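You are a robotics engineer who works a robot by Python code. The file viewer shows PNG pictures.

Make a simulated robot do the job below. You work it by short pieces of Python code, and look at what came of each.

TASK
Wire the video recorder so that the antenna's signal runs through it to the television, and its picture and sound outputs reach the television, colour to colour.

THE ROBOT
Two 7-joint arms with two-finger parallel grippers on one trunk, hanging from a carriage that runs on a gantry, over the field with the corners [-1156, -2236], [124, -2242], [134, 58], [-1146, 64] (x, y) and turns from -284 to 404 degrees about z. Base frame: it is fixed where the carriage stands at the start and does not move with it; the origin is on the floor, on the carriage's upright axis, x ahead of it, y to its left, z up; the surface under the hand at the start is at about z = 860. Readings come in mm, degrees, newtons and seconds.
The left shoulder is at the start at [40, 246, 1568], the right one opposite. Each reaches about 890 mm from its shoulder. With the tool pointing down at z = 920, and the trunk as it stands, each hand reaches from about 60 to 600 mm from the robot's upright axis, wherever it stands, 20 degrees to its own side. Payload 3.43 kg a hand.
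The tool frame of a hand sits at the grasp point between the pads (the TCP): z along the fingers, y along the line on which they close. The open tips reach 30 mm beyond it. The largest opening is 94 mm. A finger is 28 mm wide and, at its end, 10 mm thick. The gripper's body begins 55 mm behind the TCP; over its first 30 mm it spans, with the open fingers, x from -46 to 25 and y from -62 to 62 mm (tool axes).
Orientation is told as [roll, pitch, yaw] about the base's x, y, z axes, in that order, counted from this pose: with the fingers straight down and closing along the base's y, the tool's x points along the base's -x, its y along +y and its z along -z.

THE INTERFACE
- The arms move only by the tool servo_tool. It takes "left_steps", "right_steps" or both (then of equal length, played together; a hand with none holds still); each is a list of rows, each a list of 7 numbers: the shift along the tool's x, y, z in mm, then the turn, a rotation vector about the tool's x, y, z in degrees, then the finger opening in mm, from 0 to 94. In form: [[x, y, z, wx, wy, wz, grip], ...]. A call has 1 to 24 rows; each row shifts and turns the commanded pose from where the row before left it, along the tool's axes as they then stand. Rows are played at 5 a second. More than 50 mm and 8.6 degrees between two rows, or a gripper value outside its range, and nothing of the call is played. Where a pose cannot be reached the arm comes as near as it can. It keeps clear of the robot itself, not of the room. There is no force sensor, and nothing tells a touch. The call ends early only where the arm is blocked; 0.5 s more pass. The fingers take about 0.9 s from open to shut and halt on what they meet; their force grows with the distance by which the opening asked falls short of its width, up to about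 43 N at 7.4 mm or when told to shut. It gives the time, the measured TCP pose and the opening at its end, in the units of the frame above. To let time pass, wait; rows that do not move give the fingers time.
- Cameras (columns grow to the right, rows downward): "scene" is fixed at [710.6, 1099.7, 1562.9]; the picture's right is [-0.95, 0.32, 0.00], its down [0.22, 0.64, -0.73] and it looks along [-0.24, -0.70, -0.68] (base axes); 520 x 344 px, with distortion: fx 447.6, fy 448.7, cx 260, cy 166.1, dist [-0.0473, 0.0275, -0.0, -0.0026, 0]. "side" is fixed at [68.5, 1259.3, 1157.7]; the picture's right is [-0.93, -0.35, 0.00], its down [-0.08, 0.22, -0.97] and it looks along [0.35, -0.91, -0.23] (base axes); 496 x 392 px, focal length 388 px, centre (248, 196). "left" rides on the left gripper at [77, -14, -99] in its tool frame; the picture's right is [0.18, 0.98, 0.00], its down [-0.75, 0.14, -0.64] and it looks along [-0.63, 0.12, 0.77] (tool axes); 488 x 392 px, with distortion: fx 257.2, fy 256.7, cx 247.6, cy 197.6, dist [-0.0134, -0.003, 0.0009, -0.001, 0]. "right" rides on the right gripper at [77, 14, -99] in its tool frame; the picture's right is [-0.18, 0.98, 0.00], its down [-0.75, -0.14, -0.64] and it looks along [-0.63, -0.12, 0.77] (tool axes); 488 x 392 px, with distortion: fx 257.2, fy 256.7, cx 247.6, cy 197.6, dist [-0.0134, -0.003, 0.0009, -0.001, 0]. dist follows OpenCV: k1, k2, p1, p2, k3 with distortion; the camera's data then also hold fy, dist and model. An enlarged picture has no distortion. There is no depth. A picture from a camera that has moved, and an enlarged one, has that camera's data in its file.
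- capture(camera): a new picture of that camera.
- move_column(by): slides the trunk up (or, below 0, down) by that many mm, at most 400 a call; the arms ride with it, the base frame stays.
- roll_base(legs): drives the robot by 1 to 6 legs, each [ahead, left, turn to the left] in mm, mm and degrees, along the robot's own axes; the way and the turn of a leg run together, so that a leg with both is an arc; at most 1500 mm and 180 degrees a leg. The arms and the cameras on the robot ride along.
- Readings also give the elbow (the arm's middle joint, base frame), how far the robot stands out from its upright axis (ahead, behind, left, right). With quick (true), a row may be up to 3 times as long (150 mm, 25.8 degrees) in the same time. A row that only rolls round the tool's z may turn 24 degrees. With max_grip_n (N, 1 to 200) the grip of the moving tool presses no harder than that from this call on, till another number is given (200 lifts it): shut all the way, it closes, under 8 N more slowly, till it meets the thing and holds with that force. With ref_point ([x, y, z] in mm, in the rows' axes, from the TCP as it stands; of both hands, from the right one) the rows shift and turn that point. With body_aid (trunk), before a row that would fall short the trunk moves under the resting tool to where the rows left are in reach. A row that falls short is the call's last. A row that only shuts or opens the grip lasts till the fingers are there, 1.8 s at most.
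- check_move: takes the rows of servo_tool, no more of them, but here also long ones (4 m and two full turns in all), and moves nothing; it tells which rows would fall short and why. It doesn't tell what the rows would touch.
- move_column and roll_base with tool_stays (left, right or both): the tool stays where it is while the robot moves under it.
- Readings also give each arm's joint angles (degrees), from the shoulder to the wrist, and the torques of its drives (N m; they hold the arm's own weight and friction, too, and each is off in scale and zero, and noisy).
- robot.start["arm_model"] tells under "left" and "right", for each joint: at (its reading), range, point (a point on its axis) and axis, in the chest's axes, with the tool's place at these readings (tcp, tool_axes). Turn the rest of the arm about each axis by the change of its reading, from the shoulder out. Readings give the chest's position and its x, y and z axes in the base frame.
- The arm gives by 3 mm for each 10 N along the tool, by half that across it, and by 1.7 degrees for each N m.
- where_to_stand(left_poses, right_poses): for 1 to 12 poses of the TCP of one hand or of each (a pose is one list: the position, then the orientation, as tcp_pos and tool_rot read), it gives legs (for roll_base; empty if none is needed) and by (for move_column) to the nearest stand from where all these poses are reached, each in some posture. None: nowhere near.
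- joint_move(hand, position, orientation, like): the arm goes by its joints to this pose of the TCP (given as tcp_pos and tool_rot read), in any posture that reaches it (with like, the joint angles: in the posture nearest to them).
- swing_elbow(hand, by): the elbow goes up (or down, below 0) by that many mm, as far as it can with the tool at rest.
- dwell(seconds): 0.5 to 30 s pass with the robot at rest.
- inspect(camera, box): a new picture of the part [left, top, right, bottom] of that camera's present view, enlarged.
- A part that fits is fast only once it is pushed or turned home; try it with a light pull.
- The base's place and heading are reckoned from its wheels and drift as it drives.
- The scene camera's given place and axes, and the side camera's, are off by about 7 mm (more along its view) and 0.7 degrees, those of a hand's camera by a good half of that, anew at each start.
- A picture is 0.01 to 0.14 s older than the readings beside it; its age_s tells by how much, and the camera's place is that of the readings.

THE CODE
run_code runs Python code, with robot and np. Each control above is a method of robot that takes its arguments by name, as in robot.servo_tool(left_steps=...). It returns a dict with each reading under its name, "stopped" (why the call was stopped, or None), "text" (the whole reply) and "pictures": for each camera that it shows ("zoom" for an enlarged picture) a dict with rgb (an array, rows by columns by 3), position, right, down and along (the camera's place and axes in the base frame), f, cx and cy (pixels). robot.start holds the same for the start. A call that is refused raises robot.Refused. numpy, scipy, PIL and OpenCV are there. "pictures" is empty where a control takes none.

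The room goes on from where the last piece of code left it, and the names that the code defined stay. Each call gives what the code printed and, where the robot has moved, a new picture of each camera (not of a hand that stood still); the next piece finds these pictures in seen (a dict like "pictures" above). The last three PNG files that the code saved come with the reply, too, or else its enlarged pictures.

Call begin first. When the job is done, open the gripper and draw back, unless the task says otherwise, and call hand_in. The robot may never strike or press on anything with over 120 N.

Request:
begin()

```text
The code runs in /workdir/runs/start0.
time_s: 0.0
left_tcp_pos: [244.4, 307.5, 1112.5]
left_tool_rot: [0.0, 0.0, 0.0]
left_opening: 94.2
left_joint angles: [-31.4, 1.5, 5.6, 132.3, 20.8, -101.8, -24.4]
left_joint torques: [-0.33, 1.79, 1.23, 8.6, -0.11, -0.05, -0.08]
left_elbow: [-110.4, 256.4, 1263.9]
right_tcp_pos: [462.6, 22.9, 1100.6]
right_tool_rot: [-0.1, 0.0, 0.0]
right_opening: 94.1
right_joint angles: [16.1, -10.3, -30.3, 80.9, -3.0, -100.0, 34.8]
right_joint torques: [10.7, -12.56, -1.43, 10.88, -0.36, -0.25, -0.15]
right_elbow: [160.1, -169.4, 1257.0]
trunk travel left (down, up): [-721.0, 60.0]
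robot x, y, heading: [2.6, 3.7, -0.1]
stands out: [516.0, 175.0, 370.0, 313.0]
chest position: [-0.4, 0.4, 1568.0]
chest axes: [[1.0, 0.0, 0.0], [0.0, 1.0, 0.0], [0.0, 0.0, 1.0]]
at 0 s; pictures: scene, right, left, side
```

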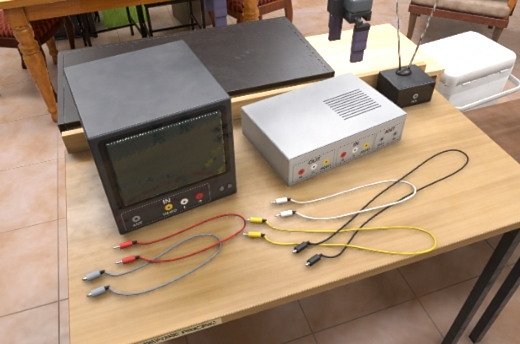

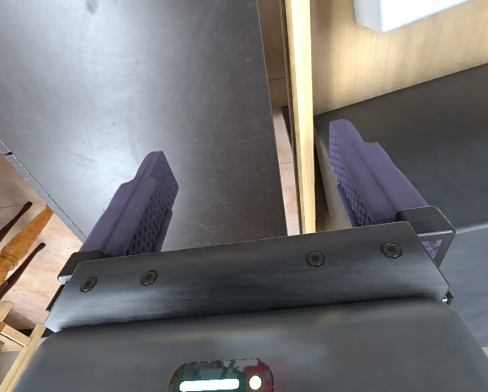

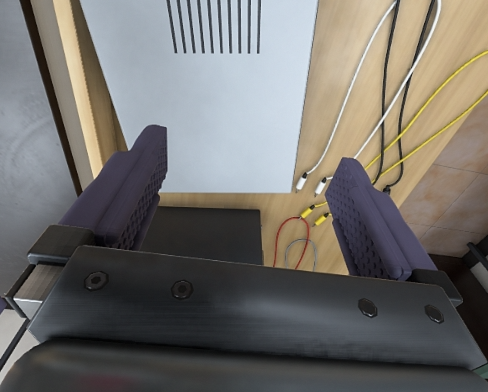

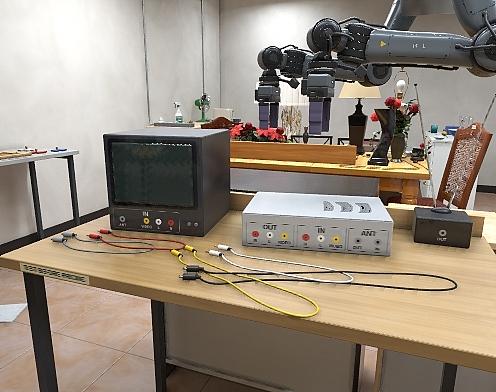

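```python
import json
from PIL import Image
print(robot.start.keys())
print(robot.start['arm_model'])
print({k:(v if k!='rgb' else v.shape) for k,v in robot.start['pictures']['scene'].items()})
def zoom(cam, box, name):
    r=robot.inspect(camera=cam, box=box)
    p=r['pictures']['zoom']
    Image.fromarray(p['rgb']).save(name)
    print({k:(v if k!='rgb' else v.shape) for k,v in p.items()})
    return p
z1=zoom('side',[235,185,400,265],'z1.png')
z2=zoom('side',[95,190,215,250],'z2.png')
z3=zoom('side',[400,190,490,260],'z3.png')
```

```text
dict_keys(['stopped', 'text', 'time_s', 'left_tcp_pos', 'left_tool_rot', 'left_opening', 'left_joint angles', 'left_joint torques', 'left_elbow', 'right_tcp_pos', 'right_tool_rot', 'right_opening', 'right_joint angles', 'right_joint torques', 'right_elbow', 'trunk travel left (down, up)', 'robot x, y, heading', 'stands out', 'chest position', 'chest axes', 'pictures', 'arm_model'])
{'left': {'at': [-31.43, 1.48, 5.59, 132.28, 20.78, -101.82, -24.39], 'range': [[-66.0, 170.0], [-23.0, 147.0], [-147.0, 147.0], [2.0, 144.0], [-84.0, 84.0], [-115.0, 115.0], [-172.0, 172.0]], 'point': [[40.0, 173.2, 0.0], [40.0, 246.2, 0.0], [-13.0, 248.8, -86.7], [-110.0, 257.9, -305.1], [173.2, 276.1, -281.5], [242.9, 307.7, -265.5], [242.9, 307.7, -320.5]], 'axis': [[0.0, -1.0, 0.0], [0.8533, 0.0, -0.5214], [0.5212, -0.0257, 0.853], [0.0698, -0.9949, -0.0727], [-0.1866, -0.0846, 0.9788], [0.413, -0.9107, 0.0], [0.0, 0.0, 1.0]], 'slides': [False, False, False, False, False, False, False], 'tcp': [242.9, 307.7, -455.5], 'tool_axes': [[-1.0, -0.0001, 0.0], [-0.0001, 1.0, 0.0], [0.0, 0.0, -1.0]]}, 'right': {'at': [16.15, -10.32, -30.26, 80.88, -3.03, -99.96, 34.8], 'range': [[-66.0, 170.0], [-23.0, 147.0], [-147.0, 147.0], [2.0, 144.0], [-84.0, 84.0], [-115.0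, 115.0], [-172.0, 172.0]], 'point': [[40.0, -173.2, 0.0], [40.0, -246.2, 0.0], [67.8, -228.0, -96.0], [157.9, -170.0, -309.9], [399.4, -20.3, -291.8], [462.6, 23.6, -278.2], [462.7, 23.6, -333.2]], 'axis': [[0.0, -1.0, 0.0], [-0.9606, 0.0, -0.2781], [0.2736, 0.1791, -0.945], [0.5271, -0.8497, -0.0084], [0.1426, 0.0982, -0.9849], [0.5707, -0.8212, 0.0007], [0.0005, -0.0005, -1.0]], 'slides': [False, False, False, False, False, False, False], 'tcp': [462.7, 23.5, -468.2], 'tool_axes': [[-1.0, 0.0001, -0.0005], [0.0001, 1.0, -0.0005], [0.0005, -0.0005, -1.0]]}}
{'position': array([ 710.6, 1099.7, 1562.9]), 'right': array([-0.9464,  0.323 ,  0.    ]), 'down': array([ 0.2192,  0.6422, -0.7345]), 'along': array([-0.2372, -0.6951, -0.6786]), 'f': 447.6, 'cx': 260.0, 'cy': 166.1, 'fy': 448.7, 'dist': array([-0.0473,  0.0275, -0.    , -0.0026,  0.    ]), 'model': 'radial', 'age_s': 0.081, 'rgb': (344, 520, 3)}
{'position': array([  68.5, 1259.3, 1157.7]), 'right': array([-0.9349, -0.3549,  0.    ]), 'down': array([-0.0828,  0.2181, -0.9724]), 'along': array([ 0.3451, -0.9091, -0.2333]), 'f': 1166.2, 'cx': 39.1, 'cy': 108.8, 'age_s': 0.047, 'rgb': (392, 496, 3)}
{'position': array([  68.5, 1259.3, 1157.7]), 'right': array([-0.9349, -0.3549,  0.    ]), 'down': array([-0.0828,  0.2181, -0.9724]), 'along': array([ 0.3451, -0.9091, -0.2333]), 'f': 1603.5, 'cx': 632.4, 'cy': 96.8, 'age_s': 0.047, 'rgb': (392, 496, 3)}
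{'position': array([  68.5, 1259.3, 1157.7]), 'right': array([-0.9349, -0.3549,  0.    ]), 'down': array([-0.0828,  0.2181, -0.9724]), 'along': array([ 0.3451, -0.9091, -0.2333]), 'f': 2137.9, 'cx': -837.7, 'cy': 36.2, 'age_s': 0.047, 'rgb': (392, 496, 3)}
at 0 s; pictures: z1.png, z2.png, z3.png
```

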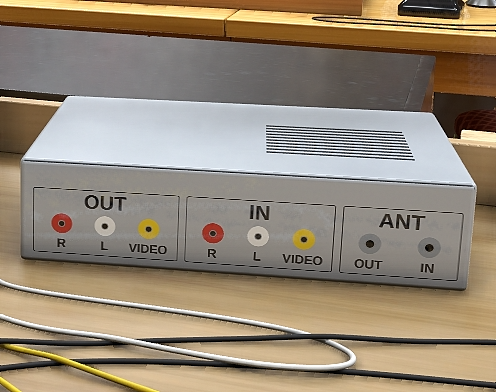

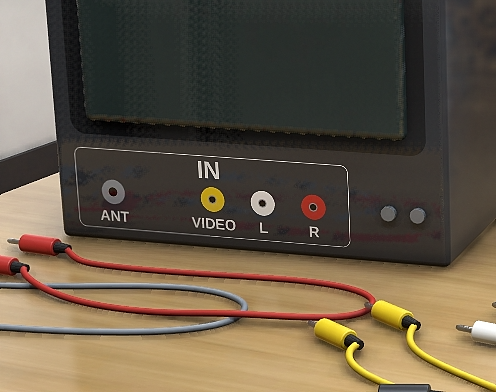

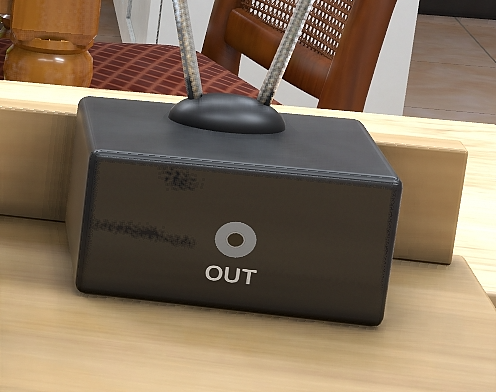

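```python
z4=zoom('scene',[70,190,270,320],'z1.png')
z5=zoom('scene',[230,140,480,290],'z2.png')
z6=zoom('side',[40,215,250,300],'z3.png')
```

```text
{'position': array([ 710.6, 1099.7, 1562.9]), 'right': array([-0.9464,  0.323 ,  0.    ]), 'down': array([ 0.2192,  0.6422, -0.7345]), 'along': array([-0.2372, -0.6951, -0.6786]), 'f': 1153.8, 'cx': 493.6, 'cy': -57.2, 'age_s': 0.081, 'rgb': (347, 520, 3)}
{'position': array([ 710.6, 1099.7, 1562.9]), 'right': array([-0.9464,  0.323 ,  0.    ]), 'down': array([ 0.2192,  0.6422, -0.7345]), 'along': array([-0.2372, -0.6951, -0.6786]), 'f': 917.2, 'cx': 61.4, 'cy': 71.6, 'age_s': 0.081, 'rgb': (347, 520, 3)}
{'position': array([  68.5, 1259.3, 1157.7]), 'right': array([-0.9349, -0.3549,  0.    ]), 'down': array([-0.0828,  0.2181, -0.9724]), 'along': array([ 0.3451, -0.9091, -0.2333]), 'f': 916.3, 'cx': 491.3, 'cy': 50.7, 'age_s': 0.047, 'rgb': (392, 496, 3)}
at 0 s; pictures: z1.png, z2.png, z3.png
```

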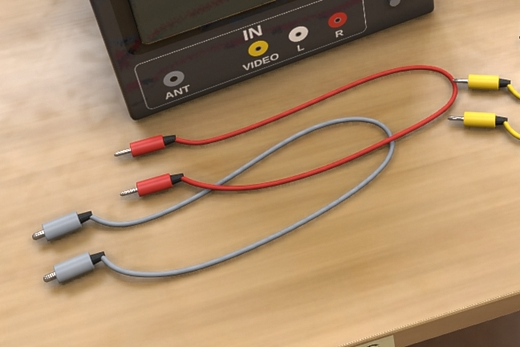

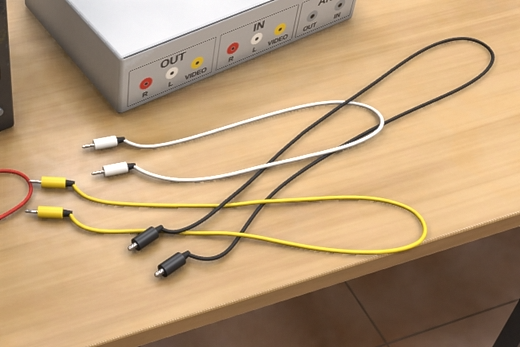

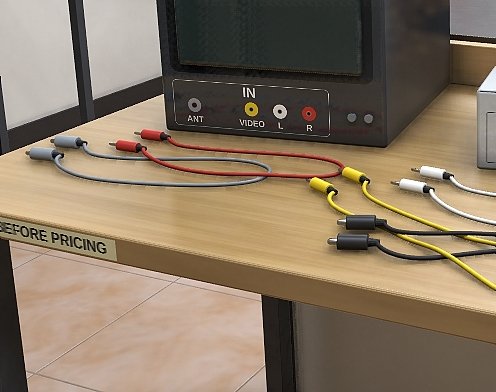

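```python
import cv2
np.set_printoptions(precision=1, suppress=True)
def ray(p,u,v):
    fy=p.get('fy',p['f'])
    if 'dist' in p and p['dist'] is not None:
        K=np.array([[p['f'],0,p['cx']],[0,fy,p['cy']],[0,0,1.]])
        x,y=cv2.undistortPoints(np.array([[[u,v]]],float),K,np.array(p['dist'],float))[0,0]
    else:
        x=(u-p['cx'])/p['f']; y=(v-p['cy'])/fy
    d=x*np.array(p['right'])+y*np.array(p['down'])+np.array(p['along'])
    return np.array(p['position'],float), d/np.linalg.norm(d)
def tri(*obs):
    A=np.zeros((3,3)); b=np.zeros(3); rs=[]
    for p,u,v in obs:
        o,d=ray(p,u,v); M=np.eye(3)-np.outer(d,d); A+=M; b+=M@o; rs.append((o,M))
    X=np.linalg.solve(A,b)
    return X,[round(float(np.linalg.norm(M@(X-o))),1) for o,M in rs]
def onz(p,u,v,z):
    o,d=ray(p,u,v); return o+d*(z-o[2])/d[2]
def proj(p,X):
    X=np.array(X,float)-np.array(p['position'])
    c=np.array([X@p['right'],X@p['down'],X@p['along']])
    fy=p.get('fy',p['f'])
    if 'dist' in p and p['dist'] is not None:
        K=np.array([[p['f'],0,p['cx']],[0,fy,p['cy']],[0,0,1.]])
        return cv2.projectPoints(c[None],np.zeros(3),np.zeros(3),K,np.array(p['dist'],float))[0][0,0]
    return np.array([p['cx']+p['f']*c[0]/c[2],p['cy']+fy*c[1]/c[2]])
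print('TV ANT',tri((z4,174,78),(z2,113,191)))
print('TV V',tri((z4,258,48),(z2,212,199)))
print('TV L',tri((z4,298,34),(z2,263,203)))
print('TV R',tri((z4,338,20),(z2,313,207)))
for n,a,b in [('oR',(146,83),(61,223)),('oL',(172,73),(105,226)),('oV',(198,63),(148,229)),('iR',(233,49),(212,233)),('iV',(280,29),(304,239)),('aO',(312,16),(369,243)),('aI',(339,5),(428,247))]:
    print(n,tri((z5,*a),(z1,*b)))
S=robot.start['pictures']['scene']; D=robot.start['pictures']['side']
print('ant',tri((S,415.5,96),(z3,235,240)))
for n,a,b in [('g1',(62,226),(68,142)),('g2',(73,268),(42,154)),('r1',(147,146),(152,134)),('r2',(154,185),(127,146)),('y1',(484,82),(352,175)),('y2',(479,120),(319,184))]:
    print(n,tri((z4,*a),(z6,*b)))
for n,a,b in [('w1',(105,143),(432,172)),('w2',(116,169),(411,185)),('k1',(145,238),(360,222)),('k2',(172,264),(352,242))]:
    print(n,tri((z5,*a),(z6,*b)))
for n,a in [('tablecorner',(70,343)),('tbl',(519,228)),('tbl',(66,150)),('tbl',(440,90))]:
    print(n,onz(S,*a,860))
print('tv top', tri((S,88,140),(D,104,135)), tri((S,230,97),(D,200,138)), tri((S,182,40),(D,229,129)))
print('vcr top', tri((S,289,160),(D,243,213)), tri((S,406,113),(D,393,222)), tri((S,352,73),(D,379,198)), tri((S,241,107),(D,257,192)))
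```

```text
TV ANT (array([756. , 429.5, 845.8]), [4.3, 4.3])
TV V (array([685.3, 418.7, 845.1]), [4.0, 4.0])
TV L (array([650.2, 413. , 844.4]), [4.1, 4.1])
TV R (array([614.7, 408.9, 844.7]), [3.7, 3.7])
oR (array([372.8, 411. , 844.5]), [1.9, 1.9])
oL (array([337.5, 404.5, 844. ]), [2.1, 2.1])
oV (array([302.5, 399.7, 844.6]), [1.6, 1.6])
iR (array([252.5, 390.4, 844.5]), [1.6, 1.6])
iV (array([182.1, 376. , 844.1]), [0.9, 0.9])
aO (array([133.2, 367.5, 844.5]), [0.5, 0.5])
aI (array([ 89.9, 359. , 844.1]), [0.4, 0.4])
ant (array([-59.6, 227.7, 843.2]), [1.0, 1.0])
g1 (array([856.7, 523.4, 817.9]), [4.8, 4.8])
g2 (array([851.4, 564.1, 818.6]), [4.3, 4.3])
r1 (array([787.4, 468.4, 818.1]), [4.8, 4.8])
r2 (array([786.9, 508.4, 817.3]), [4.2, 4.2])
y1 (array([511.7, 494.2, 817.2]), [2.4, 2.4])
y2 (array([528.3, 531.4, 818.5]), [3.2, 3.2])
w1 (array([439.6, 458.1, 816.9]), [2.8, 2.8])
w2 (array([442.9, 499.3, 818.2]), [2.1, 2.1])
k1 (array([448.4, 593. , 817.3]), [2.3, 2.3])
k2 (array([435.4, 630.4, 816.8]), [2.1, 2.1])
tablecorner [895.4 681.8 860. ]
tbl [ 23.3 726.9 860. ]
tbl [890.6 173.9 860. ]
tbl [-128.4  242.9  860. ]
tv top (array([ 796.8,  428.2, 1071.2]), [6.1, 6.1]) (array([ 528.8,  388.1, 1071.2]), [1.5, 1.5]) (array([ 567.8,  122.5, 1073.7]), [5.1, 5.1])
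vcr top (array([405.7, 412.1, 893.6]), [3.5, 3.5]) (array([ 59.4, 345.4, 892.5]), [0.4, 0.4]) (array([100.9, 129.3, 894.9]), [1.0, 1.0]) (array([449. , 185.1, 894.8]), [2.5, 2.5])
at 0 s; pictures: none, as the robot has not moved
```

```python
z7=zoom('side',[280,60,364,140],'z1.png')
z8=zoom('side',[250,0,496,200],'z2.png')
z9=zoom('scene',[300,0,470,120],'z3.png')
for dz in (0,-30,55,85):
  for dx in (-14,0,14):
    print(dx,dz,proj(z7,np.array([244.4+dx,307.5+52,1112.5+dz])))
```

```text
{'position': array([  68.5, 1259.3, 1157.7]), 'right': array([-0.9, -0.4,  0. ]), 'down': array([-0.1,  0.2, -1. ]), 'along': array([ 0.3, -0.9, -0.2]), 'f': 1900.9, 'cx': -114.6, 'cy': 666.4, 'age_s': 0.047, 'rgb': (392, 496, 3)}
{'position': array([  68.5, 1259.3, 1157.7]), 'right': array([-0.9, -0.4,  0. ]), 'down': array([-0.1,  0.2, -1. ]), 'along': array([ 0.3, -0.9, -0.2]), 'f': 760.4, 'cx': 9.9, 'cy': 384.2, 'age_s': 0.047, 'rgb': (392, 496, 3)}
{'position': array([ 710.6, 1099.7, 1562.9]), 'right': array([-0.9,  0.3,  0. ]), 'down': array([ 0.2,  0.6, -0.7]), 'along': array([-0.2, -0.7, -0.7]), 'f': 1267.7, 'cx': -99.7, 'cy': 477.0, 'age_s': 0.081, 'rgb': (347, 520, 3)}
-14 0 [246.4 310.3]
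0 0 [216.5 309.7]
14 0 [186.9 309.2]
-14 -30 [243.6 375.3]
0 -30 [213.9 374.4]
14 -30 [184.5 373.5]
-14 55 [251.8 188.4]
0 55 [221.3 188.5]
14 55 [191.3 188.6]
-14 85 [254.7 120.4]
0 85 [224.  120.9]
14 85 [193.7 121.4]
at 0 s; pictures: z1.png, z2.png, z3.png
```

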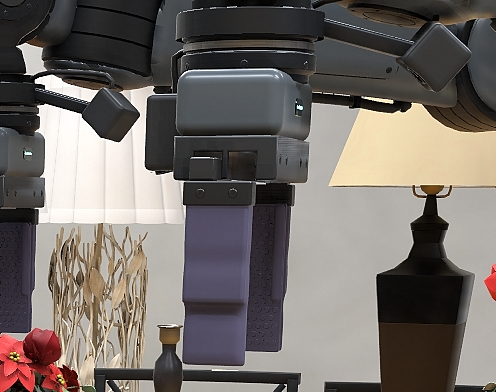

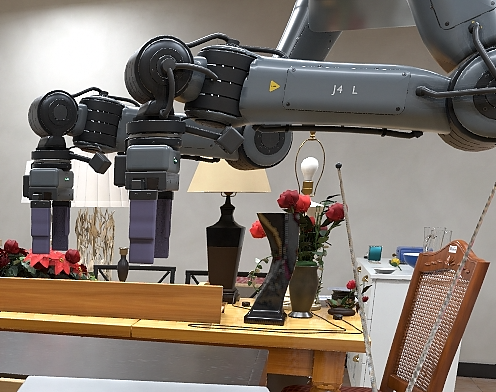

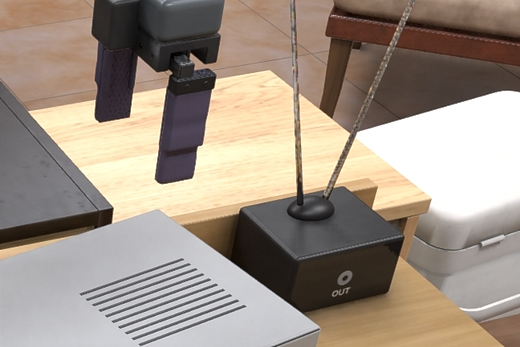

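```python
import time
from scipy.spatial.transform import Rotation as Rot
from scipy.optimize import least_squares
R0=np.diag([-1.,1,-1])
def rpy2R(r): return Rot.from_euler('xyz',r,degrees=True).as_matrix()@R0
def R2rpy(R): return Rot.from_matrix(R@R0.T).as_euler('xyz',degrees=True)
def Rz(a): return Rot.from_euler('z',a,degrees=True).as_matrix()
AM=robot.start['arm_model']
def rod(a,t):
    K=np.array([[0,-a[2],a[1]],[a[2],0,-a[0]],[-a[1],a[0],0]]); return np.eye(3)+np.sin(t)*K+(1-np.cos(t))*K@K
def fk(hand,q,chest,head):
    m=AM[hand]; R=Rz(head); t=np.array(chest,float); pts=[]
    for i in range(7):
        p=np.array(m['point'][i]); a=np.array(m['axis'][i]); a=a/np.linalg.norm(a)
        pts.append(R@p+t)
        Ri=rod(a,np.radians(q[i]-m['at'][i]))
        t=t+R@(p-Ri@p); R=R@Ri
    return R@np.array(m['tcp'])+t, R@np.array(m['tool_axes']).T, pts
def boxd(P,c,yaw,h):
    L=(np.atleast_2d(P)-c)@Rz(yaw); d=np.abs(L)-h
    return np.linalg.norm(np.maximum(d,0),axis=1)+np.minimum(d.max(1),0)
TVc=np.array([683,275,941.]); TVh=np.array([137,137,132.])
def clear(pts):
    segs=[(pts[1],pts[3],62),(pts[3],pts[4],55),(pts[4],pts[5],48),(pts[5],pts[6],42)]
    out=[]
    for a,b,r in segs:
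        P=a+np.linspace(0,1,10)[:,None]*(b-a)
        out.append(boxd(P,TVc,8.5,TVh).min()-r)
    return np.array(out)
def ik(hand,pos,R,chest,head,q0,wc=0.02):
    rg=np.array(AM[hand]['range']); mid=rg.mean(1); half=(rg[:,1]-rg[:,0])/2
    def f(q):
        p,Rr,pts=fk(hand,q,chest,head)
        return np.r_[p-pos,200*Rot.from_matrix(Rr@R.T).as_rotvec(),0.5*((q-mid)/half)**3,wc*np.maximum(0,70-clear(pts))]
    s=least_squares(f,np.clip(q0,rg[:,0]+1,rg[:,1]-1),bounds=(rg[:,0],rg[:,1]),max_nfev=60)
    p,Rr,pts=fk(hand,s.x,chest,head)
    return s.x,np.linalg.norm(s.fun[:6]),clear(pts),pts
def gpose(g,yaw,tilt,off=(9,0,25)):
    R=rpy2R([0,-tilt,yaw]); return np.array(g)-R@np.array(off,float),R
for y in (170,190,210): 
    o,d=ray(D,416,84); print('rod tip',o+d*(y-o[1])/d[1]); o,d=ray(D,495,97); print('rod2',o+d*(y-o[1])/d[1])
T={'tvANT':((752,455,845),-81.5),'tvR':((611,434,845),-81.5),'vR':((368,436,845),-79),'vV':((298,425,845),-79),'g2':((845,562,817),20),'r1':((780,468,817),10),'k2':((430,628,817),20)}
t0=time.time()
for head in (0,-30):
  for cz in (1568,1450):
    print(head,cz)
    for n,(g,yaw) in T.items():
        p,R=gpose(g,yaw,25)
        q,e,c,pts=ik('left',p,R,(120,50,cz),head,np.array([30,30,0,60,0,-60,0.]))
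        print('  ',n,q,round(e,1),c,pts[3])
print(time.time()-t0)
```

```text
rod tip [  33.8  170.  1203.6]
rod2 [-141.1  170.  1171.3]
rod tip [  34.4  190.  1202.8]
rod2 [-137.2  190.  1171.1]
rod tip [  35.   210.  1201.9]
rod2 [-133.4  210.  1170.8]
0 1568
   tvANT [  42.4   12.    44.6   10.2    0.   -48.2 -120.6] 92.6 [236.6  40.5  33.1  18.3] [ 396.7  387.9 1341.5]
   tvR [  36.2   13.5   50.4   10.2   -0.1  -57.6 -127.6] 12.2 [231.2  38.   45.   43.6] [ 367.2  398.9 1318.5]
   vR [-12.7  26.6  11.1  61.4 -63.7 -27.2 -39.8] 0.0 [390.7 218.1 168.2 157.9] [ 123.7  452.9 1268.3]
   vV [-25.1  27.   10.9  71.1 -60.1 -22.6 -38.3] 0.0 [453.8 264.4 223.1 216. ] [  61.1  455.2 1284. ]
   g2 [ 40.6  14.1  17.4  10.2  -0.  -18.6  -2.5] 145.4 [235.6  39.2  32.   37.2] [ 394.8  387.7 1339.5]
   r1 [ 38.1   9.4  20.3  10.2  -0.  -19.2 -12.8] 81.4 [226.6  -9.  -23.8 -16.1] [ 388.1  361.9 1324.3]
   k2 [ -8.2  23.8  20.7  48.4 -23.8 -20.   20.6] 0.0 [367.  248.8 224.9 223.9] [ 145.5  443.1 1261.5]
0 1450
   tvANT [  50.2   14.9   40.8   10.2   -0.   -64.  -116.9] 34.4 [154.4  29.6  36.6  36.7] [ 422.5  403.  1261.9]
   tvR [ 26.3  11.9  42.3  43.  -64.2 -77.3 -61.1] 0.0 [160.5  68.6  65.6  48.4] [ 325.6  386.8 1167. ]
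   vR [-26.2  46.2   3.6  93.1 -65.2 -15.1  -6.7] 0.0 [418.9 203.4 168.2 157.9] [  84.9  542.1 1227.2]
   vV [-41.3  44.7   9.4 101.1 -59.6 -14.7  -9.6] 0.0 [453.3 252.1 223.1 216. ] [  26.4  537.9 1251.4]
   g2 [ 47.5  16.   15.3  10.2  -0.  -27.4  -2.1] 74.3 [148.8  19.2  26.4  46.7] [ 418.8  397.2 1253.7]
   r1 [ 45.7  11.5  15.8  10.2  -0.8 -31.6  -9.3] 6.3 [139.5 -29.1 -20.   -5.6] [ 417.5  372.  1241.1]
   k2 [-15.9  13.8  42.   80.5 -38.8 -43.7  20.4] 0.0 [374.9 264.9 224.9 223.9] [  93.3  397.  1132. ]
-30 1568
   tvANT [  24.4   33.6   80.3   10.2   -0.   -56.3 -130.2] 43.5 [197.8  25.6  31.   27.8] [ 483.3  370.5 1328.7]
   tvR [  4.   27.   69.7  24.5 -50.2 -55.6 -82.9] 0.0 [184.9  68.3  65.6  48.4] [ 394.4  383.6 1281. ]
   vR [-38.3  14.   43.2  63.5 -62.8 -16.2 -45.7] 0.0 [361.9 207.9 168.2 157.9] [ 170.8  423.3 1299.9]
   vV [-46.5   9.6  38.9  68.7 -58.  -10.8 -46.8] 0.0 [414.4 252.6 223.1 216. ] [ 122.5  420.4 1322.6]
   g2 [ 23.3  32.8  65.4  10.2  -0.  -19.5 -21.1] 86.8 [195.   13.4  17.4  32.6] [ 483.9  363.6 1325.7]
   r1 [ 23.2  27.4  73.1  10.2  -0.1 -20.7 -37.1] 22.0 [180.3 -38.2 -33.4 -11.9] [ 474.   340.5 1307.7]
   k2 [-20.3  10.6  80.5  43.7 -34.7 -21.   -4.2] 0.0 [289.1 229.7 224.9 223.9] [ 229.9  377.7 1259.2]
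-30 1450
   tvANT [ 22.6  43.2  63.4  10.6 -45.5 -65.  -81.4] 0.0 [114.9  59.1  65.5  48.3] [ 490.8  411.2 1244.8]
   tvR [  19.7    9.9  103.7   66.7  -65.6 -100.9  -84.5] 0.0 [85.4 -0.6 65.6 48.4] [ 412.   267.6 1138.4]
   vR [  20.9   -7.3  130.4   98.9  -34.3 -108.2 -142.2] 0.0 [145.8 143.3 164.  157.9] [ 356.3  175.2 1126.1]
   vV [  20.7   -8.1  140.3  101.7  -34.  -108.7 -152.8] 0.0 [154.3 161.3 218.5 216. ] [ 347.9  170.1 1125.3]
   g2 [ 28.7  39.2  59.1  10.2  -0.2 -31.6 -17.8] 12.1 [108.3   9.4  27.4  59. ] [ 509.5  380.5 1242.2]
   r1 [ -5.7  40.4  14.5  55.2 -31.5 -30.7  57.4] 0.1 [124.2  14.9 -10.5  -4.5] [ 394.7  436.1 1195.4]
   k2 [ -1.9   0.7 115.9  77.4 -50.  -57.8 -18.2] 0.0 [208.9 192.9 224.9 223.9] [ 272.1  283.7 1112.3]
14.68503451347351
at 0 s; pictures: none, as the robot has not moved
```

```python
st=dict(robot.start)
def upd(r):
    global st
    for k,v in r.items():
        if k!='pictures': st[k]=v
    if r.get('stopped'): print('STOPPED:',r['stopped'])
    return r
def pose(h='left'): return np.array(st[h+'_tcp_pos'],float), rpy2R(st[h+'_tool_rot'])
GR={'left':94,'right':94}
def rows_to(p0,Ra,p1,Rb,grip,step=30,astep=6,nmin=1):
    rv=Rot.from_matrix(Ra.T@Rb).as_rotvec(); ang=np.degrees(np.linalg.norm(rv))
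    n=int(max(nmin,np.ceil(np.linalg.norm(p1-p0)/step),np.ceil(ang/astep)))
    rows=[]
    for i in range(n):
        Ri=Ra@Rot.from_rotvec(rv*i/n).as_matrix()
        rows.append([float(x) for x in np.r_[Ri.T@(p1-p0)/n,np.degrees(rv)/n,grip]])
    return rows
def goto(p,R=None,grip=None,h='left',step=30,astep=6,check=True,verbose=True,**kw):
    p0,Ra=pose(h)
    if R is None: R=Ra
    if grip is not None: GR[h]=grip
    rows=rows_to(p0,Ra,np.array(p,float),R,GR[h],step,astep)
    for i in range(0,len(rows),24):
        r=upd(robot.servo_tool(**{h+'_steps':rows[i:i+24]},**kw))
        if r.get('stopped'): print(r['text']); break
    p1,R1=pose(h)
    if verbose: print(h,'at',p1,np.array(st[h+'_tool_rot']),'err',p1-p,round(np.degrees(Rot.from_matrix(R1@R.T).magnitude()),2),'open',st[h+'_opening'],'q',st[h+'_joint angles'],'elb',st[h+'_elbow'])
    return r
def chk(p,R=None,h='left',step=30,astep=6):
    p0,Ra=pose(h)
    if R is None: R=Ra
    rows=rows_to(p0,Ra,np.array(p,float),R,GR[h],step,astep)
    if len(rows)>24: rows=rows_to(p0,Ra,np.array(p,float),R,GR[h],1e9,1e9,nmin=24)
    print(robot.check_move(**{h+'_steps':rows})['text'])
chk([420,-240,1300],h='right')
r=goto([420,-240,1300],h='right')
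print(r['text'])
print(r['pictures'].keys())
chk([300,560,1050],rpy2R([0,-25,-79]))
```

```text
right hand would fall short: row 5, 6, 7, 8, 9, 10, 11, 12 (row 5: joint 6 at its end (1 is at the shoulder); short by 9.0 mm and 0.0 degrees; another posture of the arm reaches the last pose; with body_aid the robot looks for a place from which the rows are in reach)
right at [ 446.3  -80.  1177.8] [-0.1 -0.1  0. ] err [  26.3  160.  -122.2] 0.1 open 94.1 q [10.0, -6.0, -19.8, 103.6, -5.0, -115.1, 25.1] elb [126.6, -199.3, 1241.0]
time_s: 1.5
left_tcp_pos: [244.5, 307.6, 1112.6]
left_tool_rot: [0.0, 0.0, 0.0]
left_opening: 94.2
left_joint angles: [-31.4, 1.5, 5.6, 132.3, 20.8, -101.8, -24.4]
left_joint torques: [-0.51, 2.13, 1.02, 8.64, -0.1, -0.08, -0.04]
left_elbow: [-110.4, 256.4, 1263.9]
right_tcp_pos: [446.3, -80.0, 1177.8]
right_tool_rot: [-0.1, -0.1, 0.0]
right_opening: 94.1
right_joint angles: [10.0, -6.0, -19.8, 103.6, -5.0, -115.1, 25.1]
right_joint torques: [9.92, -7.96, -1.84, 10.2, -0.33, -0.37, -0.08]
right_elbow: [126.6, -199.3, 1241.0]
right hand out of reach, approached as far as the arm can: row 5 (row 5: joint 6 at its end (1 is at the shoulder); short by 9.0 mm and 0.0 degrees)
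right joints allow a turn about the tool's z of: [150.0, 0.0]
trunk travel left (down, up): [-721.0, 60.0]
robot x, y, heading: [2.6, 3.7, -0.1]
stands out: [497.0, 175.0, 370.0, 309.0]
chest position: [-0.4, 0.5, 1568.0]
chest axes: [[1.0, 0.0, 0.0], [0.0, 1.0, 0.0001], [0.0, -0.0001, 1.0]]
dict_keys([])
every row is in reach
at 2 s; pictures: scene, right, side
```

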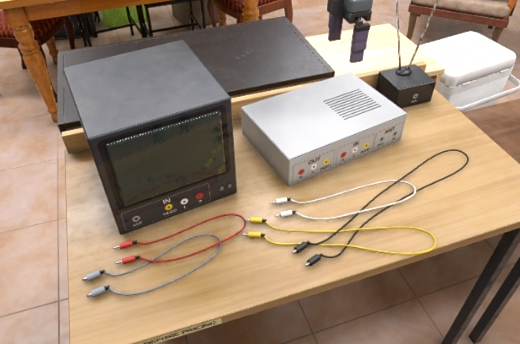

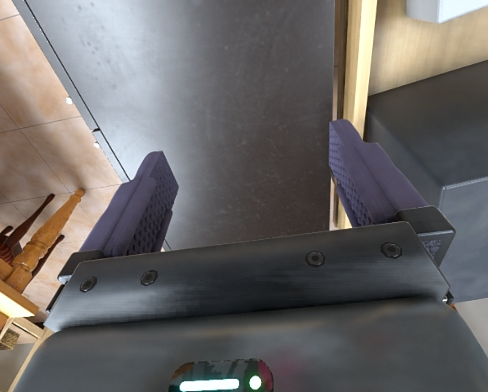

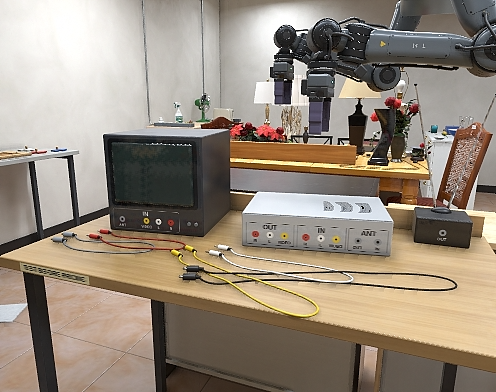

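```python
chk([480,-246,1380],rpy2R([0,-70,0]),h='right')
r=goto([480,-246,1380],rpy2R([0,-70,0]),h='right')
r=goto([300,560,1050],rpy2R([0,-25,-79]))
r=goto([320,520,950],rpy2R([0,-20,-79]))
print(r['text'])
```

```text
every row is in reach
right at [ 478.7 -245.4 1378.8] [  0.9 -69.9  -0.7] err [-1.3  0.6 -1.2] 0.36 open 94.1 q [3.3, 54.3, -31.3, 141.6, 26.0, -62.7, 36.2] elb [79.6, -512.3, 1359.2]
left at [ 298.5  559.3 1049.9] [  0.1 -25.  -79.1] err [-1.5 -0.7 -0.1] 0.11 open 94.2 q [14.7, 5.7, 64.9, 79.9, 11.9, -111.6, -153.6] elb [139.0, 307.5, 1246.5]
left at [319.4 520.2 949.5] [ -0.1 -19.8 -78.7] err [-0.6  0.2 -0.5] 0.35 open 94.2 q [14.8, 1.9, 63.0, 67.6, 10.6, -91.6, -150.1] elb [139.1, 284.5, 1245.9]
time_s: 9.3
left_tcp_pos: [319.4, 520.2, 949.5]
left_tool_rot: [-0.1, -19.8, -78.7]
left_opening: 94.2
left_joint angles: [14.8, 1.9, 63.0, 67.6, 10.6, -91.6, -150.1]
left_joint torques: [8.85, 8.63, -1.62, 7.89, -0.42, -0.3, -0.04]
left_elbow: [139.1, 284.5, 1245.9]
right_tcp_pos: [480.0, -245.3, 1378.5]
right_tool_rot: [0.6, -69.8, -0.6]
right_opening: 94.1
right_joint angles: [3.5, 54.1, -31.3, 141.6, 25.9, -63.0, 36.0]
right_joint torques: [5.52, 8.44, 3.4, 7.84, 0.9, 0.57, -0.11]
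right_elbow: [81.0, -510.3, 1357.7]
left joints allow a turn about the tool's z of: [170.0, -360.0]
trunk travel left (down, up): [-721.0, 60.0]
robot x, y, heading: [2.6, 3.7, -0.1]
stands out: [513.0, 94.0, 652.0, 589.0]
chest position: [-1.0, 0.3, 1567.8]
chest axes: [[1.0, 0.0, 0.0], [0.0, 1.0, 0.0001], [0.0, -0.0001, 1.0]]
at 9 s; pictures: scene, right, left, side
```

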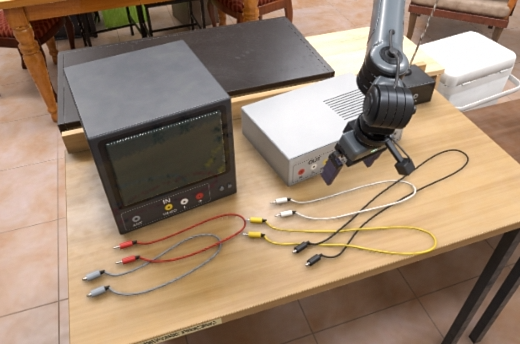

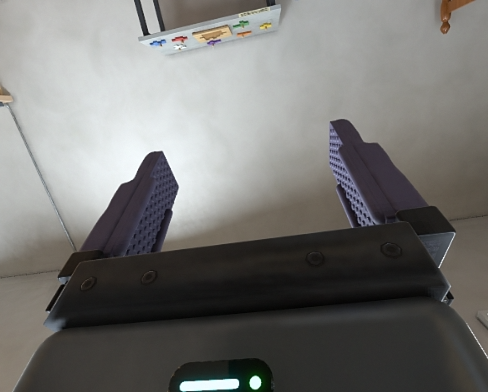

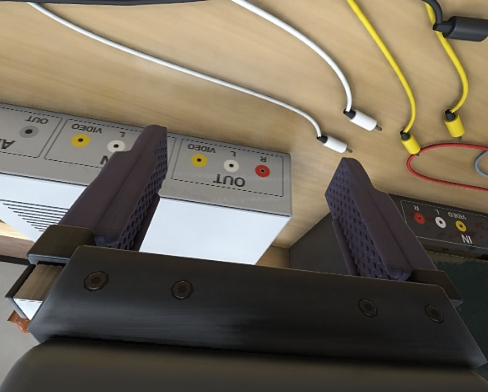

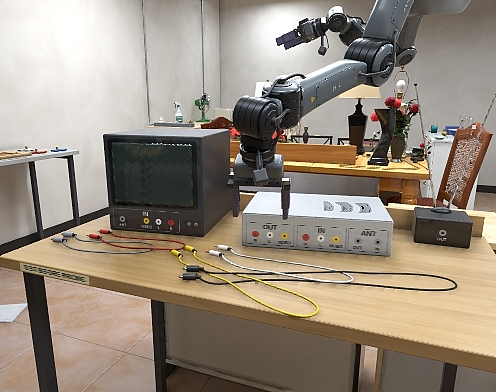

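```python
r=goto([335,470,895],rpy2R([0,-25,-79]))
def cap(cam='left'):
    r=upd(robot.capture(camera=cam)); p=r['pictures'][cam]; p['pose']=pose(); return p
def insp(cam,box):
    r=robot.inspect(camera=cam, box=[int(round(b)) for b in box]); p=r['pictures']['zoom']; p['pose']=pose(); return p
def zat(cam,X,w=82,base=None):
    if base is None: base=cap(cam)
    u,v=proj(base,X); H,W=base['rgb'].shape[:2]; hh=w*H/W
    u=np.clip(u,w/2,W-w/2); v=np.clip(v,hh/2,H-hh/2)
    return insp(cam,[u-w/2,v-hh/2,u+w/2,v+hh/2])
def save(p,name,scale=1):
    im=p['rgb'] if isinstance(p,dict) else p
    if scale!=1: im=cv2.resize(im,None,fx=scale,fy=scale,interpolation=cv2.INTER_CUBIC)
    Image.fromarray(im).save(name)
b=cap()
print({k:(v if k!='rgb' else v.shape) for k,v in b.items()})
za=zat('left',[337,404,844],170,b); save(za,'z1.png',2)
zb=zat('left',[440,458,817],100,b); save(zb,'z2.png',2)
print({k:(v if k!='rgb' else v.shape) for k,v in zb.items()})
```

```text
left at [334.1 470.1 896.4] [  0.  -24.9 -79.3] err [-0.9  0.1  1.4] 0.32 open 94.2 q [17.9, 1.4, 66.6, 55.4, 7.9, -84.1, -149.8] elb [153.3, 283.4, 1247.3]
{'position': array([299.9, 578.7, 952.8]), 'right': array([ 0.9,  0.3, -0.1]), 'down': array([ 0.2, -0.4,  0.9]), 'along': array([ 0.3, -0.9, -0.4]), 'f': 257.2, 'cx': 247.6, 'cy': 197.6, 'fy': 256.7, 'dist': array([-0., -0.,  0., -0.,  0.]), 'model': 'radial', 'age_s': 0.048, 'rgb': (392, 488, 3), 'pose': (array([334.1, 470.1, 896.4]), array([[-0.2,  1. ,  0.1],
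       [ 0.9,  0.2, -0.4],
       [-0.4, -0. , -0.9]]))}
{'position': array([299.9, 578.7, 952.8]), 'right': array([ 0.9,  0.3, -0.1]), 'down': array([ 0.2, -0.4,  0.9]), 'along': array([ 0.3, -0.9, -0.4]), 'f': 1228.6, 'cx': -365.8, 'cy': 479.5, 'age_s': 0.048, 'rgb': (392, 488, 3), 'pose': (array([334.1, 470.1, 896.4]), array([[-0.2,  1. ,  0.1],
       [ 0.9,  0.2, -0.4],
       [-0.4, -0. , -0.9]]))}
at 10 s; pictures: scene, left, side, z1.png, z2.png
```

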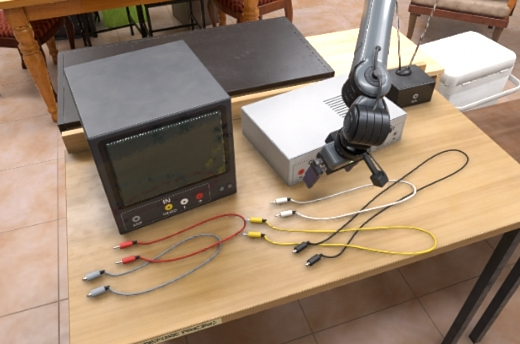

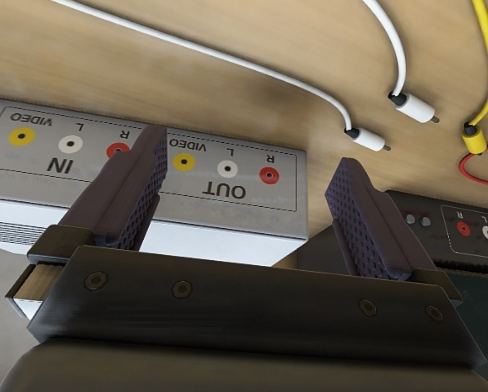

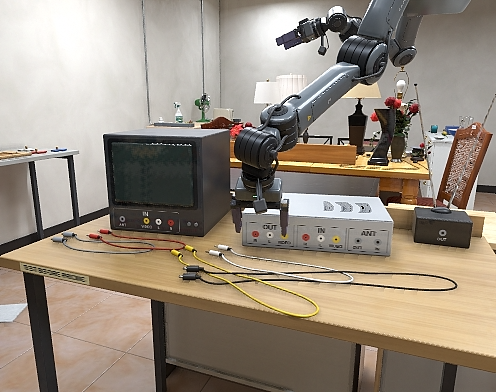

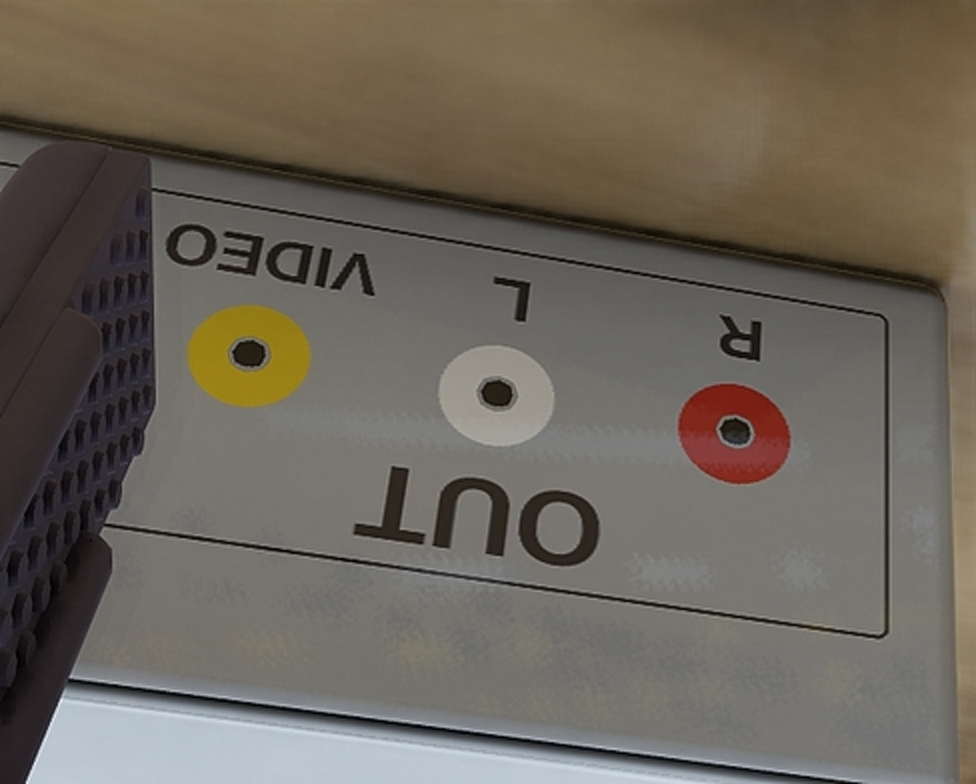

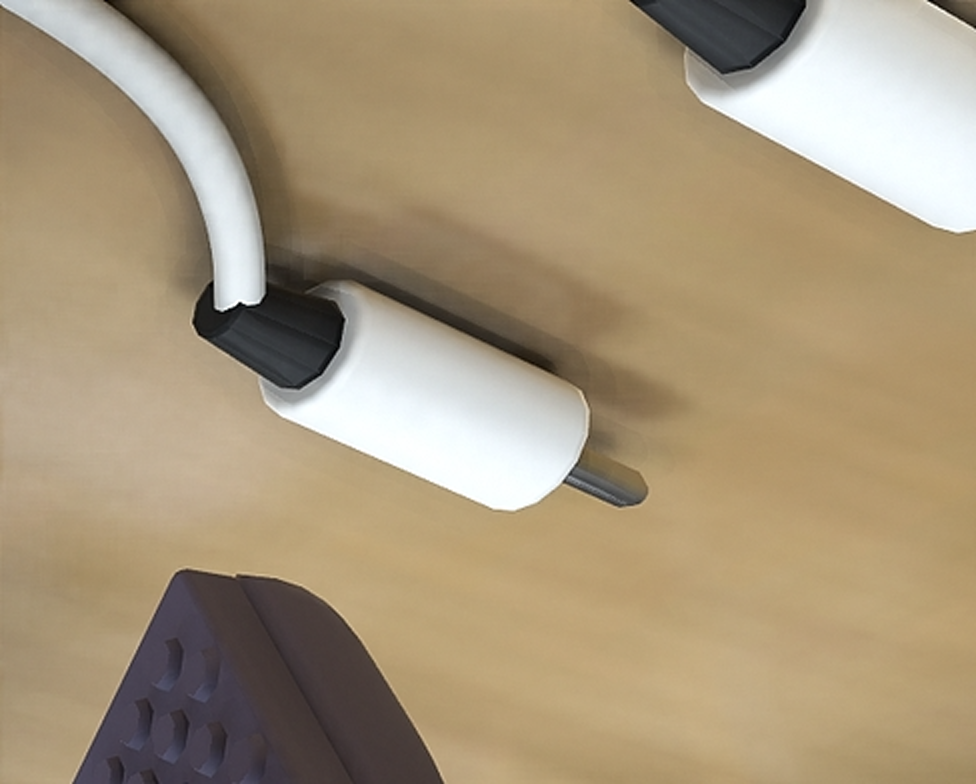

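```python
from scipy import ndimage as ndi
def projN(p,X):
    X=np.asarray(X,float)-np.array(p['position'])
    z=X@p['along']; x=(X@p['right'])/z; y=(X@p['down'])/z
    if p.get('dist') is not None:
        k1,k2,p1,p2,k3=p['dist']; r2=x*x+y*y; s=1+k1*r2+k2*r2*r2+k3*r2**3
        x,y=x*s+2*p1*x*y+p2*(r2+2*x*x), y*s+p1*(r2+2*y*y)+2*p2*x*y
    return np.stack([p['cx']+p['f']*x,p['cy']+p.get('fy',p['f'])*y],-1)
PIXOFF=0.5  # pixel centres at +0.5
def rect(p,C,e1,e2,half=16,res=0.1,half2=None):
    if half2 is None: half2=half
    a=np.arange(-half,half+1e-6,res); b=np.arange(-half2,half2+1e-6,res)
    X=np.array(C,float)+a[None,:,None]*e1+b[:,None,None]*e2
    uv=(projN(p,X)-PIXOFF).astype(np.float32)
    return cv2.remap(p['rgb'],uv[...,0],uv[...,1],cv2.INTER_CUBIC)
def panel_axes(yaw):
    f=np.array([np.cos(np.radians(yaw)),np.sin(np.radians(yaw)),0]); return f,np.array([f[1],-f[0],0]),np.array([0,0,-1.])
def fitc(P):
    A=np.c_[2*P,np.ones(len(P))]; s=np.linalg.lstsq(A,(P**2).sum(1),rcond=None)[0]; return s[:2],np.sqrt(s[2]+s[:2]@s[:2])
def find_sock(p,C,yaw,R=8.5,search=9,dbg=False):
    f,e1,e2=panel_axes(yaw); half=R+search+3; res=0.1
    im=rect(p,C,e1,e2,half,res); I=cv2.GaussianBlur(im.astype(np.float32),(0,0),1.5)
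    gx=cv2.Sobel(I,cv2.CV_32F,1,0); gy=cv2.Sobel(I,cv2.CV_32F,0,1); G=np.minimum(np.sqrt((gx**2+gy**2).sum(2)),60)
    n=int((R+1.5)/res); yy,xx=np.mgrid[-n:n+1,-n:n+1]; rr=np.hypot(xx,yy)*res
    K=(np.abs(rr-R)<0.6).astype(np.float32); K/=K.sum(); K2=((rr>R*0.62)&(rr<R-1.3)).astype(np.float32); K-=K2/K2.sum()
    M=cv2.filter2D(G,-1,K); c0=int(half/res); s=int(search/res)
    sub=M[c0-s:c0+s,c0-s:c0+s]; j,i=np.unravel_index(sub.argmax(),sub.shape); c=np.array([i+c0-s,j+c0-s],float)
    th=np.linspace(0,2*np.pi,90,endpoint=False); rs=np.arange((R-1.5)/res,(R+1.5)/res,0.25)
    Gf=np.sqrt((gx**2+gy**2).sum(2))
    for it in range(2):
        xs=c[0]+np.cos(th)[:,None]*rs; ys=c[1]+np.sin(th)[:,None]*rs
        g=ndi.map_coordinates(Gf,[ys,xs],order=1); w=np.maximum(g-0.6*g.max(1,keepdims=True),0)+1e-9
        rb=(w*rs).sum(1)/w.sum(1); P=c+np.c_[np.cos(th),np.sin(th)]*rb[:,None]
        ok=np.ones(len(P),bool)
        for k in range(6):
            c2,r2=fitc(P[ok]); e=np.abs(np.linalg.norm(P-c2,axis=1)-r2); ok=e<max(1.5,2.0*np.median(e))
        c=c2
    X=np.array(C,float)+(c[0]*res-half)*e1+(c[1]*res-half)*e2
    out=dict(X=X,r=r2*res,ok=ok.mean(),e=np.median(e)*res,score=float(sub.max()),uv=projN(p,X))
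    if dbg:
        cv2.circle(im,tuple(int(round(x)) for x in c),int(r2),(0,255,0),1); cv2.drawMarker(im,tuple(int(round(x)) for x in c),(0,255,0),cv2.MARKER_CROSS,10); out['im']=im
    return out
VS={'oR':[372.8,411,844.5],'oL':[337.5,404.5,844],'oV':[302.5,399.7,844.6],'iR':[252.5,390.4,844.5],'iL':[217,383,844.5],'iV':[182.1,376,844.1],'aO':[133.2,367.5,844.5],'aI':[89.9,359,844.1]}
ims=[]
for n in ('oR','oL','oV','iL','iV'):
    z=zat('left',VS[n],82,b); o=find_sock(z,VS[n],-79,dbg=True); ims.append(o.pop('im')); print(n,o)
save(np.hstack(ims[:3]),'z1.png'); save(np.hstack(ims[3:]),'z2.png')
```

```text
oR {'X': array([372.2, 410.9, 844.5]), 'r': np.float64(8.253355792359494), 'ok': np.float64(1.0), 'e': np.float64(0.025739930158876236), 'score': 30.72895050048828, 'uv': array([239.7, 193.7])}
oL {'X': array([338.2, 404.6, 844.4]), 'r': np.float64(8.204484211316121), 'ok': np.float64(1.0), 'e': np.float64(0.030786532285829084), 'score': 27.876537322998047, 'uv': array([247.3, 201.5])}
oV {'X': array([304.1, 400. , 845.2]), 'r': np.float64(8.16747017025261), 'ok': np.float64(1.0), 'e': np.float64(0.02784161347896017), 'score': 33.84384536743164, 'uv': array([256.5, 201.8])}
iL {'X': array([221.3, 383.8, 844.4]), 'r': np.float64(8.196448460835928), 'ok': np.float64(1.0), 'e': np.float64(0.03789511626209361), 'score': 27.02298355102539, 'uv': array([279.8, 203.3])}
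iV {'X': array([187.1, 377. , 843.9]), 'r': np.float64(8.268211974124666), 'ok': np.float64(0.9666666666666667), 'e': np.float64(0.04527569518987491), 'score': 38.75468444824219, 'uv': array([133.5, 199. ])}
at 10 s; pictures: z1.png, z2.png
```

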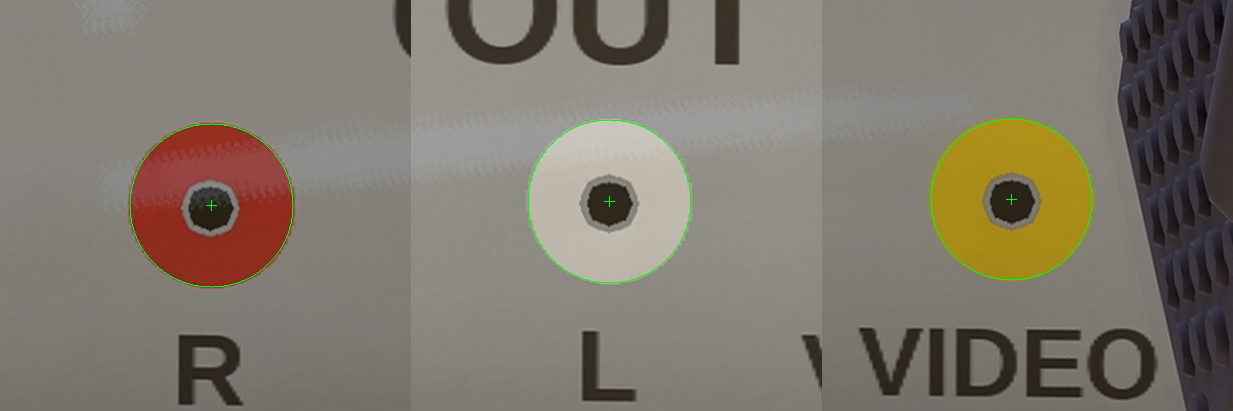

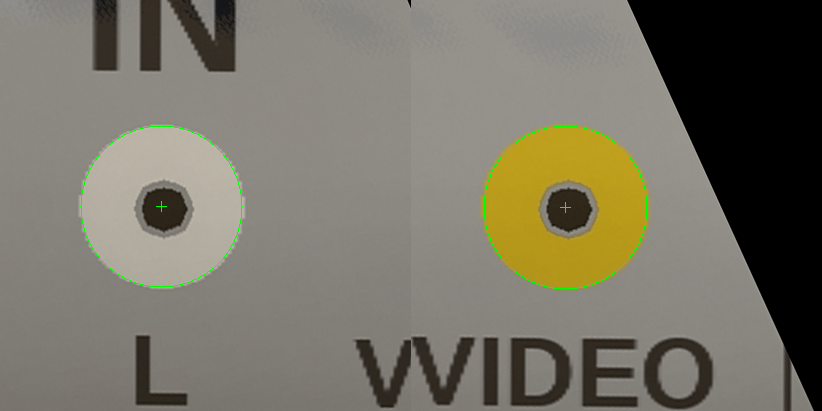

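```python
OBS=[]
def camdir(p,uv):
    return np.array([(uv[0]-p['cx'])/p['f'],(uv[1]-p['cy'])/p['f']])
def gather(socks,yaw,tag,store,R=8.3):
    b=cap(); res={}
    for n,X in socks.items():
        u,v=proj(b,X)
        if not(25<u<463 and 25<v<235): continue
        if (X-np.array(b['position']))@b['along']<50: continue
        z=zat('left',X,82,b)
        try: o=find_sock(z,X,yaw,R=R)
        except Exception as e: continue
        if o['ok']>0.85 and o['e']<0.09 and abs(o['r']-R)<0.5 and o['score']>8:
            store.append(dict(tag=tag,n=n,xy=camdir(z,o['uv']),pos=np.array(z['position']),Rc=np.array([z['right'],z['down'],z['along']]).T,pose=z['pose'],r=o['r'],X=o['X'],C=np.array(X,float)))
            res[n]=o['X']
    return res
VS={k:np.array(v,float) for k,v in VS.items()}
views=[([335,470,895],[0,-25,-79]),([320,455,880],[0,-35,-79]),([290,470,885],[0,-30,-55]),([260,470,895],[0,-25,-40]),([350,480,890],[0,-25,-95]),
([320,480,910],[15,-25,-79]),([320,480,910],[-15,-25,-79]),([320,480,885],[0,-8,-79]),([320,460,935],[0,-5,-79]),([310,560,950],[0,-30,-79]),([250,450,885],[0,-40,-79]),
([220,440,885],[0,-25,-79]),([200,480,920],[10,-25,-55]),([170,450,890],[-10,-25,-85])]
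for i,(p,o) in enumerate(views):
    r=goto(p,rpy2R(o),verbose=False)
    res=gather(VS,-79,i,OBS)
    print(i,pose()[0]-p,np.array(st['left_tool_rot'])-o,list(res))
```

```text
0 [ 0.3 -0.1 -0.6] [-0.4 -0.3  0.4] ['oR', 'oL', 'oV', 'iL']
1 [1.  0.6 0.2] [ 0.7  0.  -0.5] ['oR', 'oL', 'oV', 'iL']
2 [-0.5  0.3 -0.2] [-0.2 -0.2  0.1] ['oR', 'oL', 'oV', 'iL']
3 [ 2.5 -1.   1. ] [ 0.   0.4 -0.3] ['oL', 'oV', 'iL']
4 [-3.5  0.  -1.1] [-0.1  0.   0.3] ['oR', 'oL', 'oV', 'iV']
5 [ 2.  -0.3 -0.1] [0.2 0.1 0.1] ['oR', 'oL', 'iL']
6 [-0.3  2.   0.8] [ 0.1 -0.3 -0.4] ['oR', 'oL', 'oV', 'iR', 'iV', 'aO']
7 [-0.2 -0.1  0.2] [0.1 0.3 0.2] ['oR', 'oL', 'oV', 'iV']
8 [-0.2 -1.6 -1. ] [-0.2  0.  -0.1] ['oR', 'oL', 'oV', 'iV']
9 [ 0.  -1.  -0.6] [ 0.1 -0.4  0. ] ['oR', 'oL', 'oV', 'iV', 'aO']
10 [-0.6 -0.9 -0.2] [0.2 0.5 0.1] ['oV', 'iR', 'iL', 'aO']
11 [ 0.1  2.7 -0.4] [-0.1 -0.3 -0.1] ['iR', 'iL', 'aI']
12 [ 1.1  0.1 -0.9] [0.2 0.2 0. ] ['oL', 'oV', 'iR', 'aO']
13 [-1.5 -1.   1.1] [ 0.  -0.2 -0.1] ['oL', 'iL', 'iV', 'aO']
at 30 s; pictures: scene, left, side, 142_zoom.png, 143_zoom.png, 144_zoom.png
```

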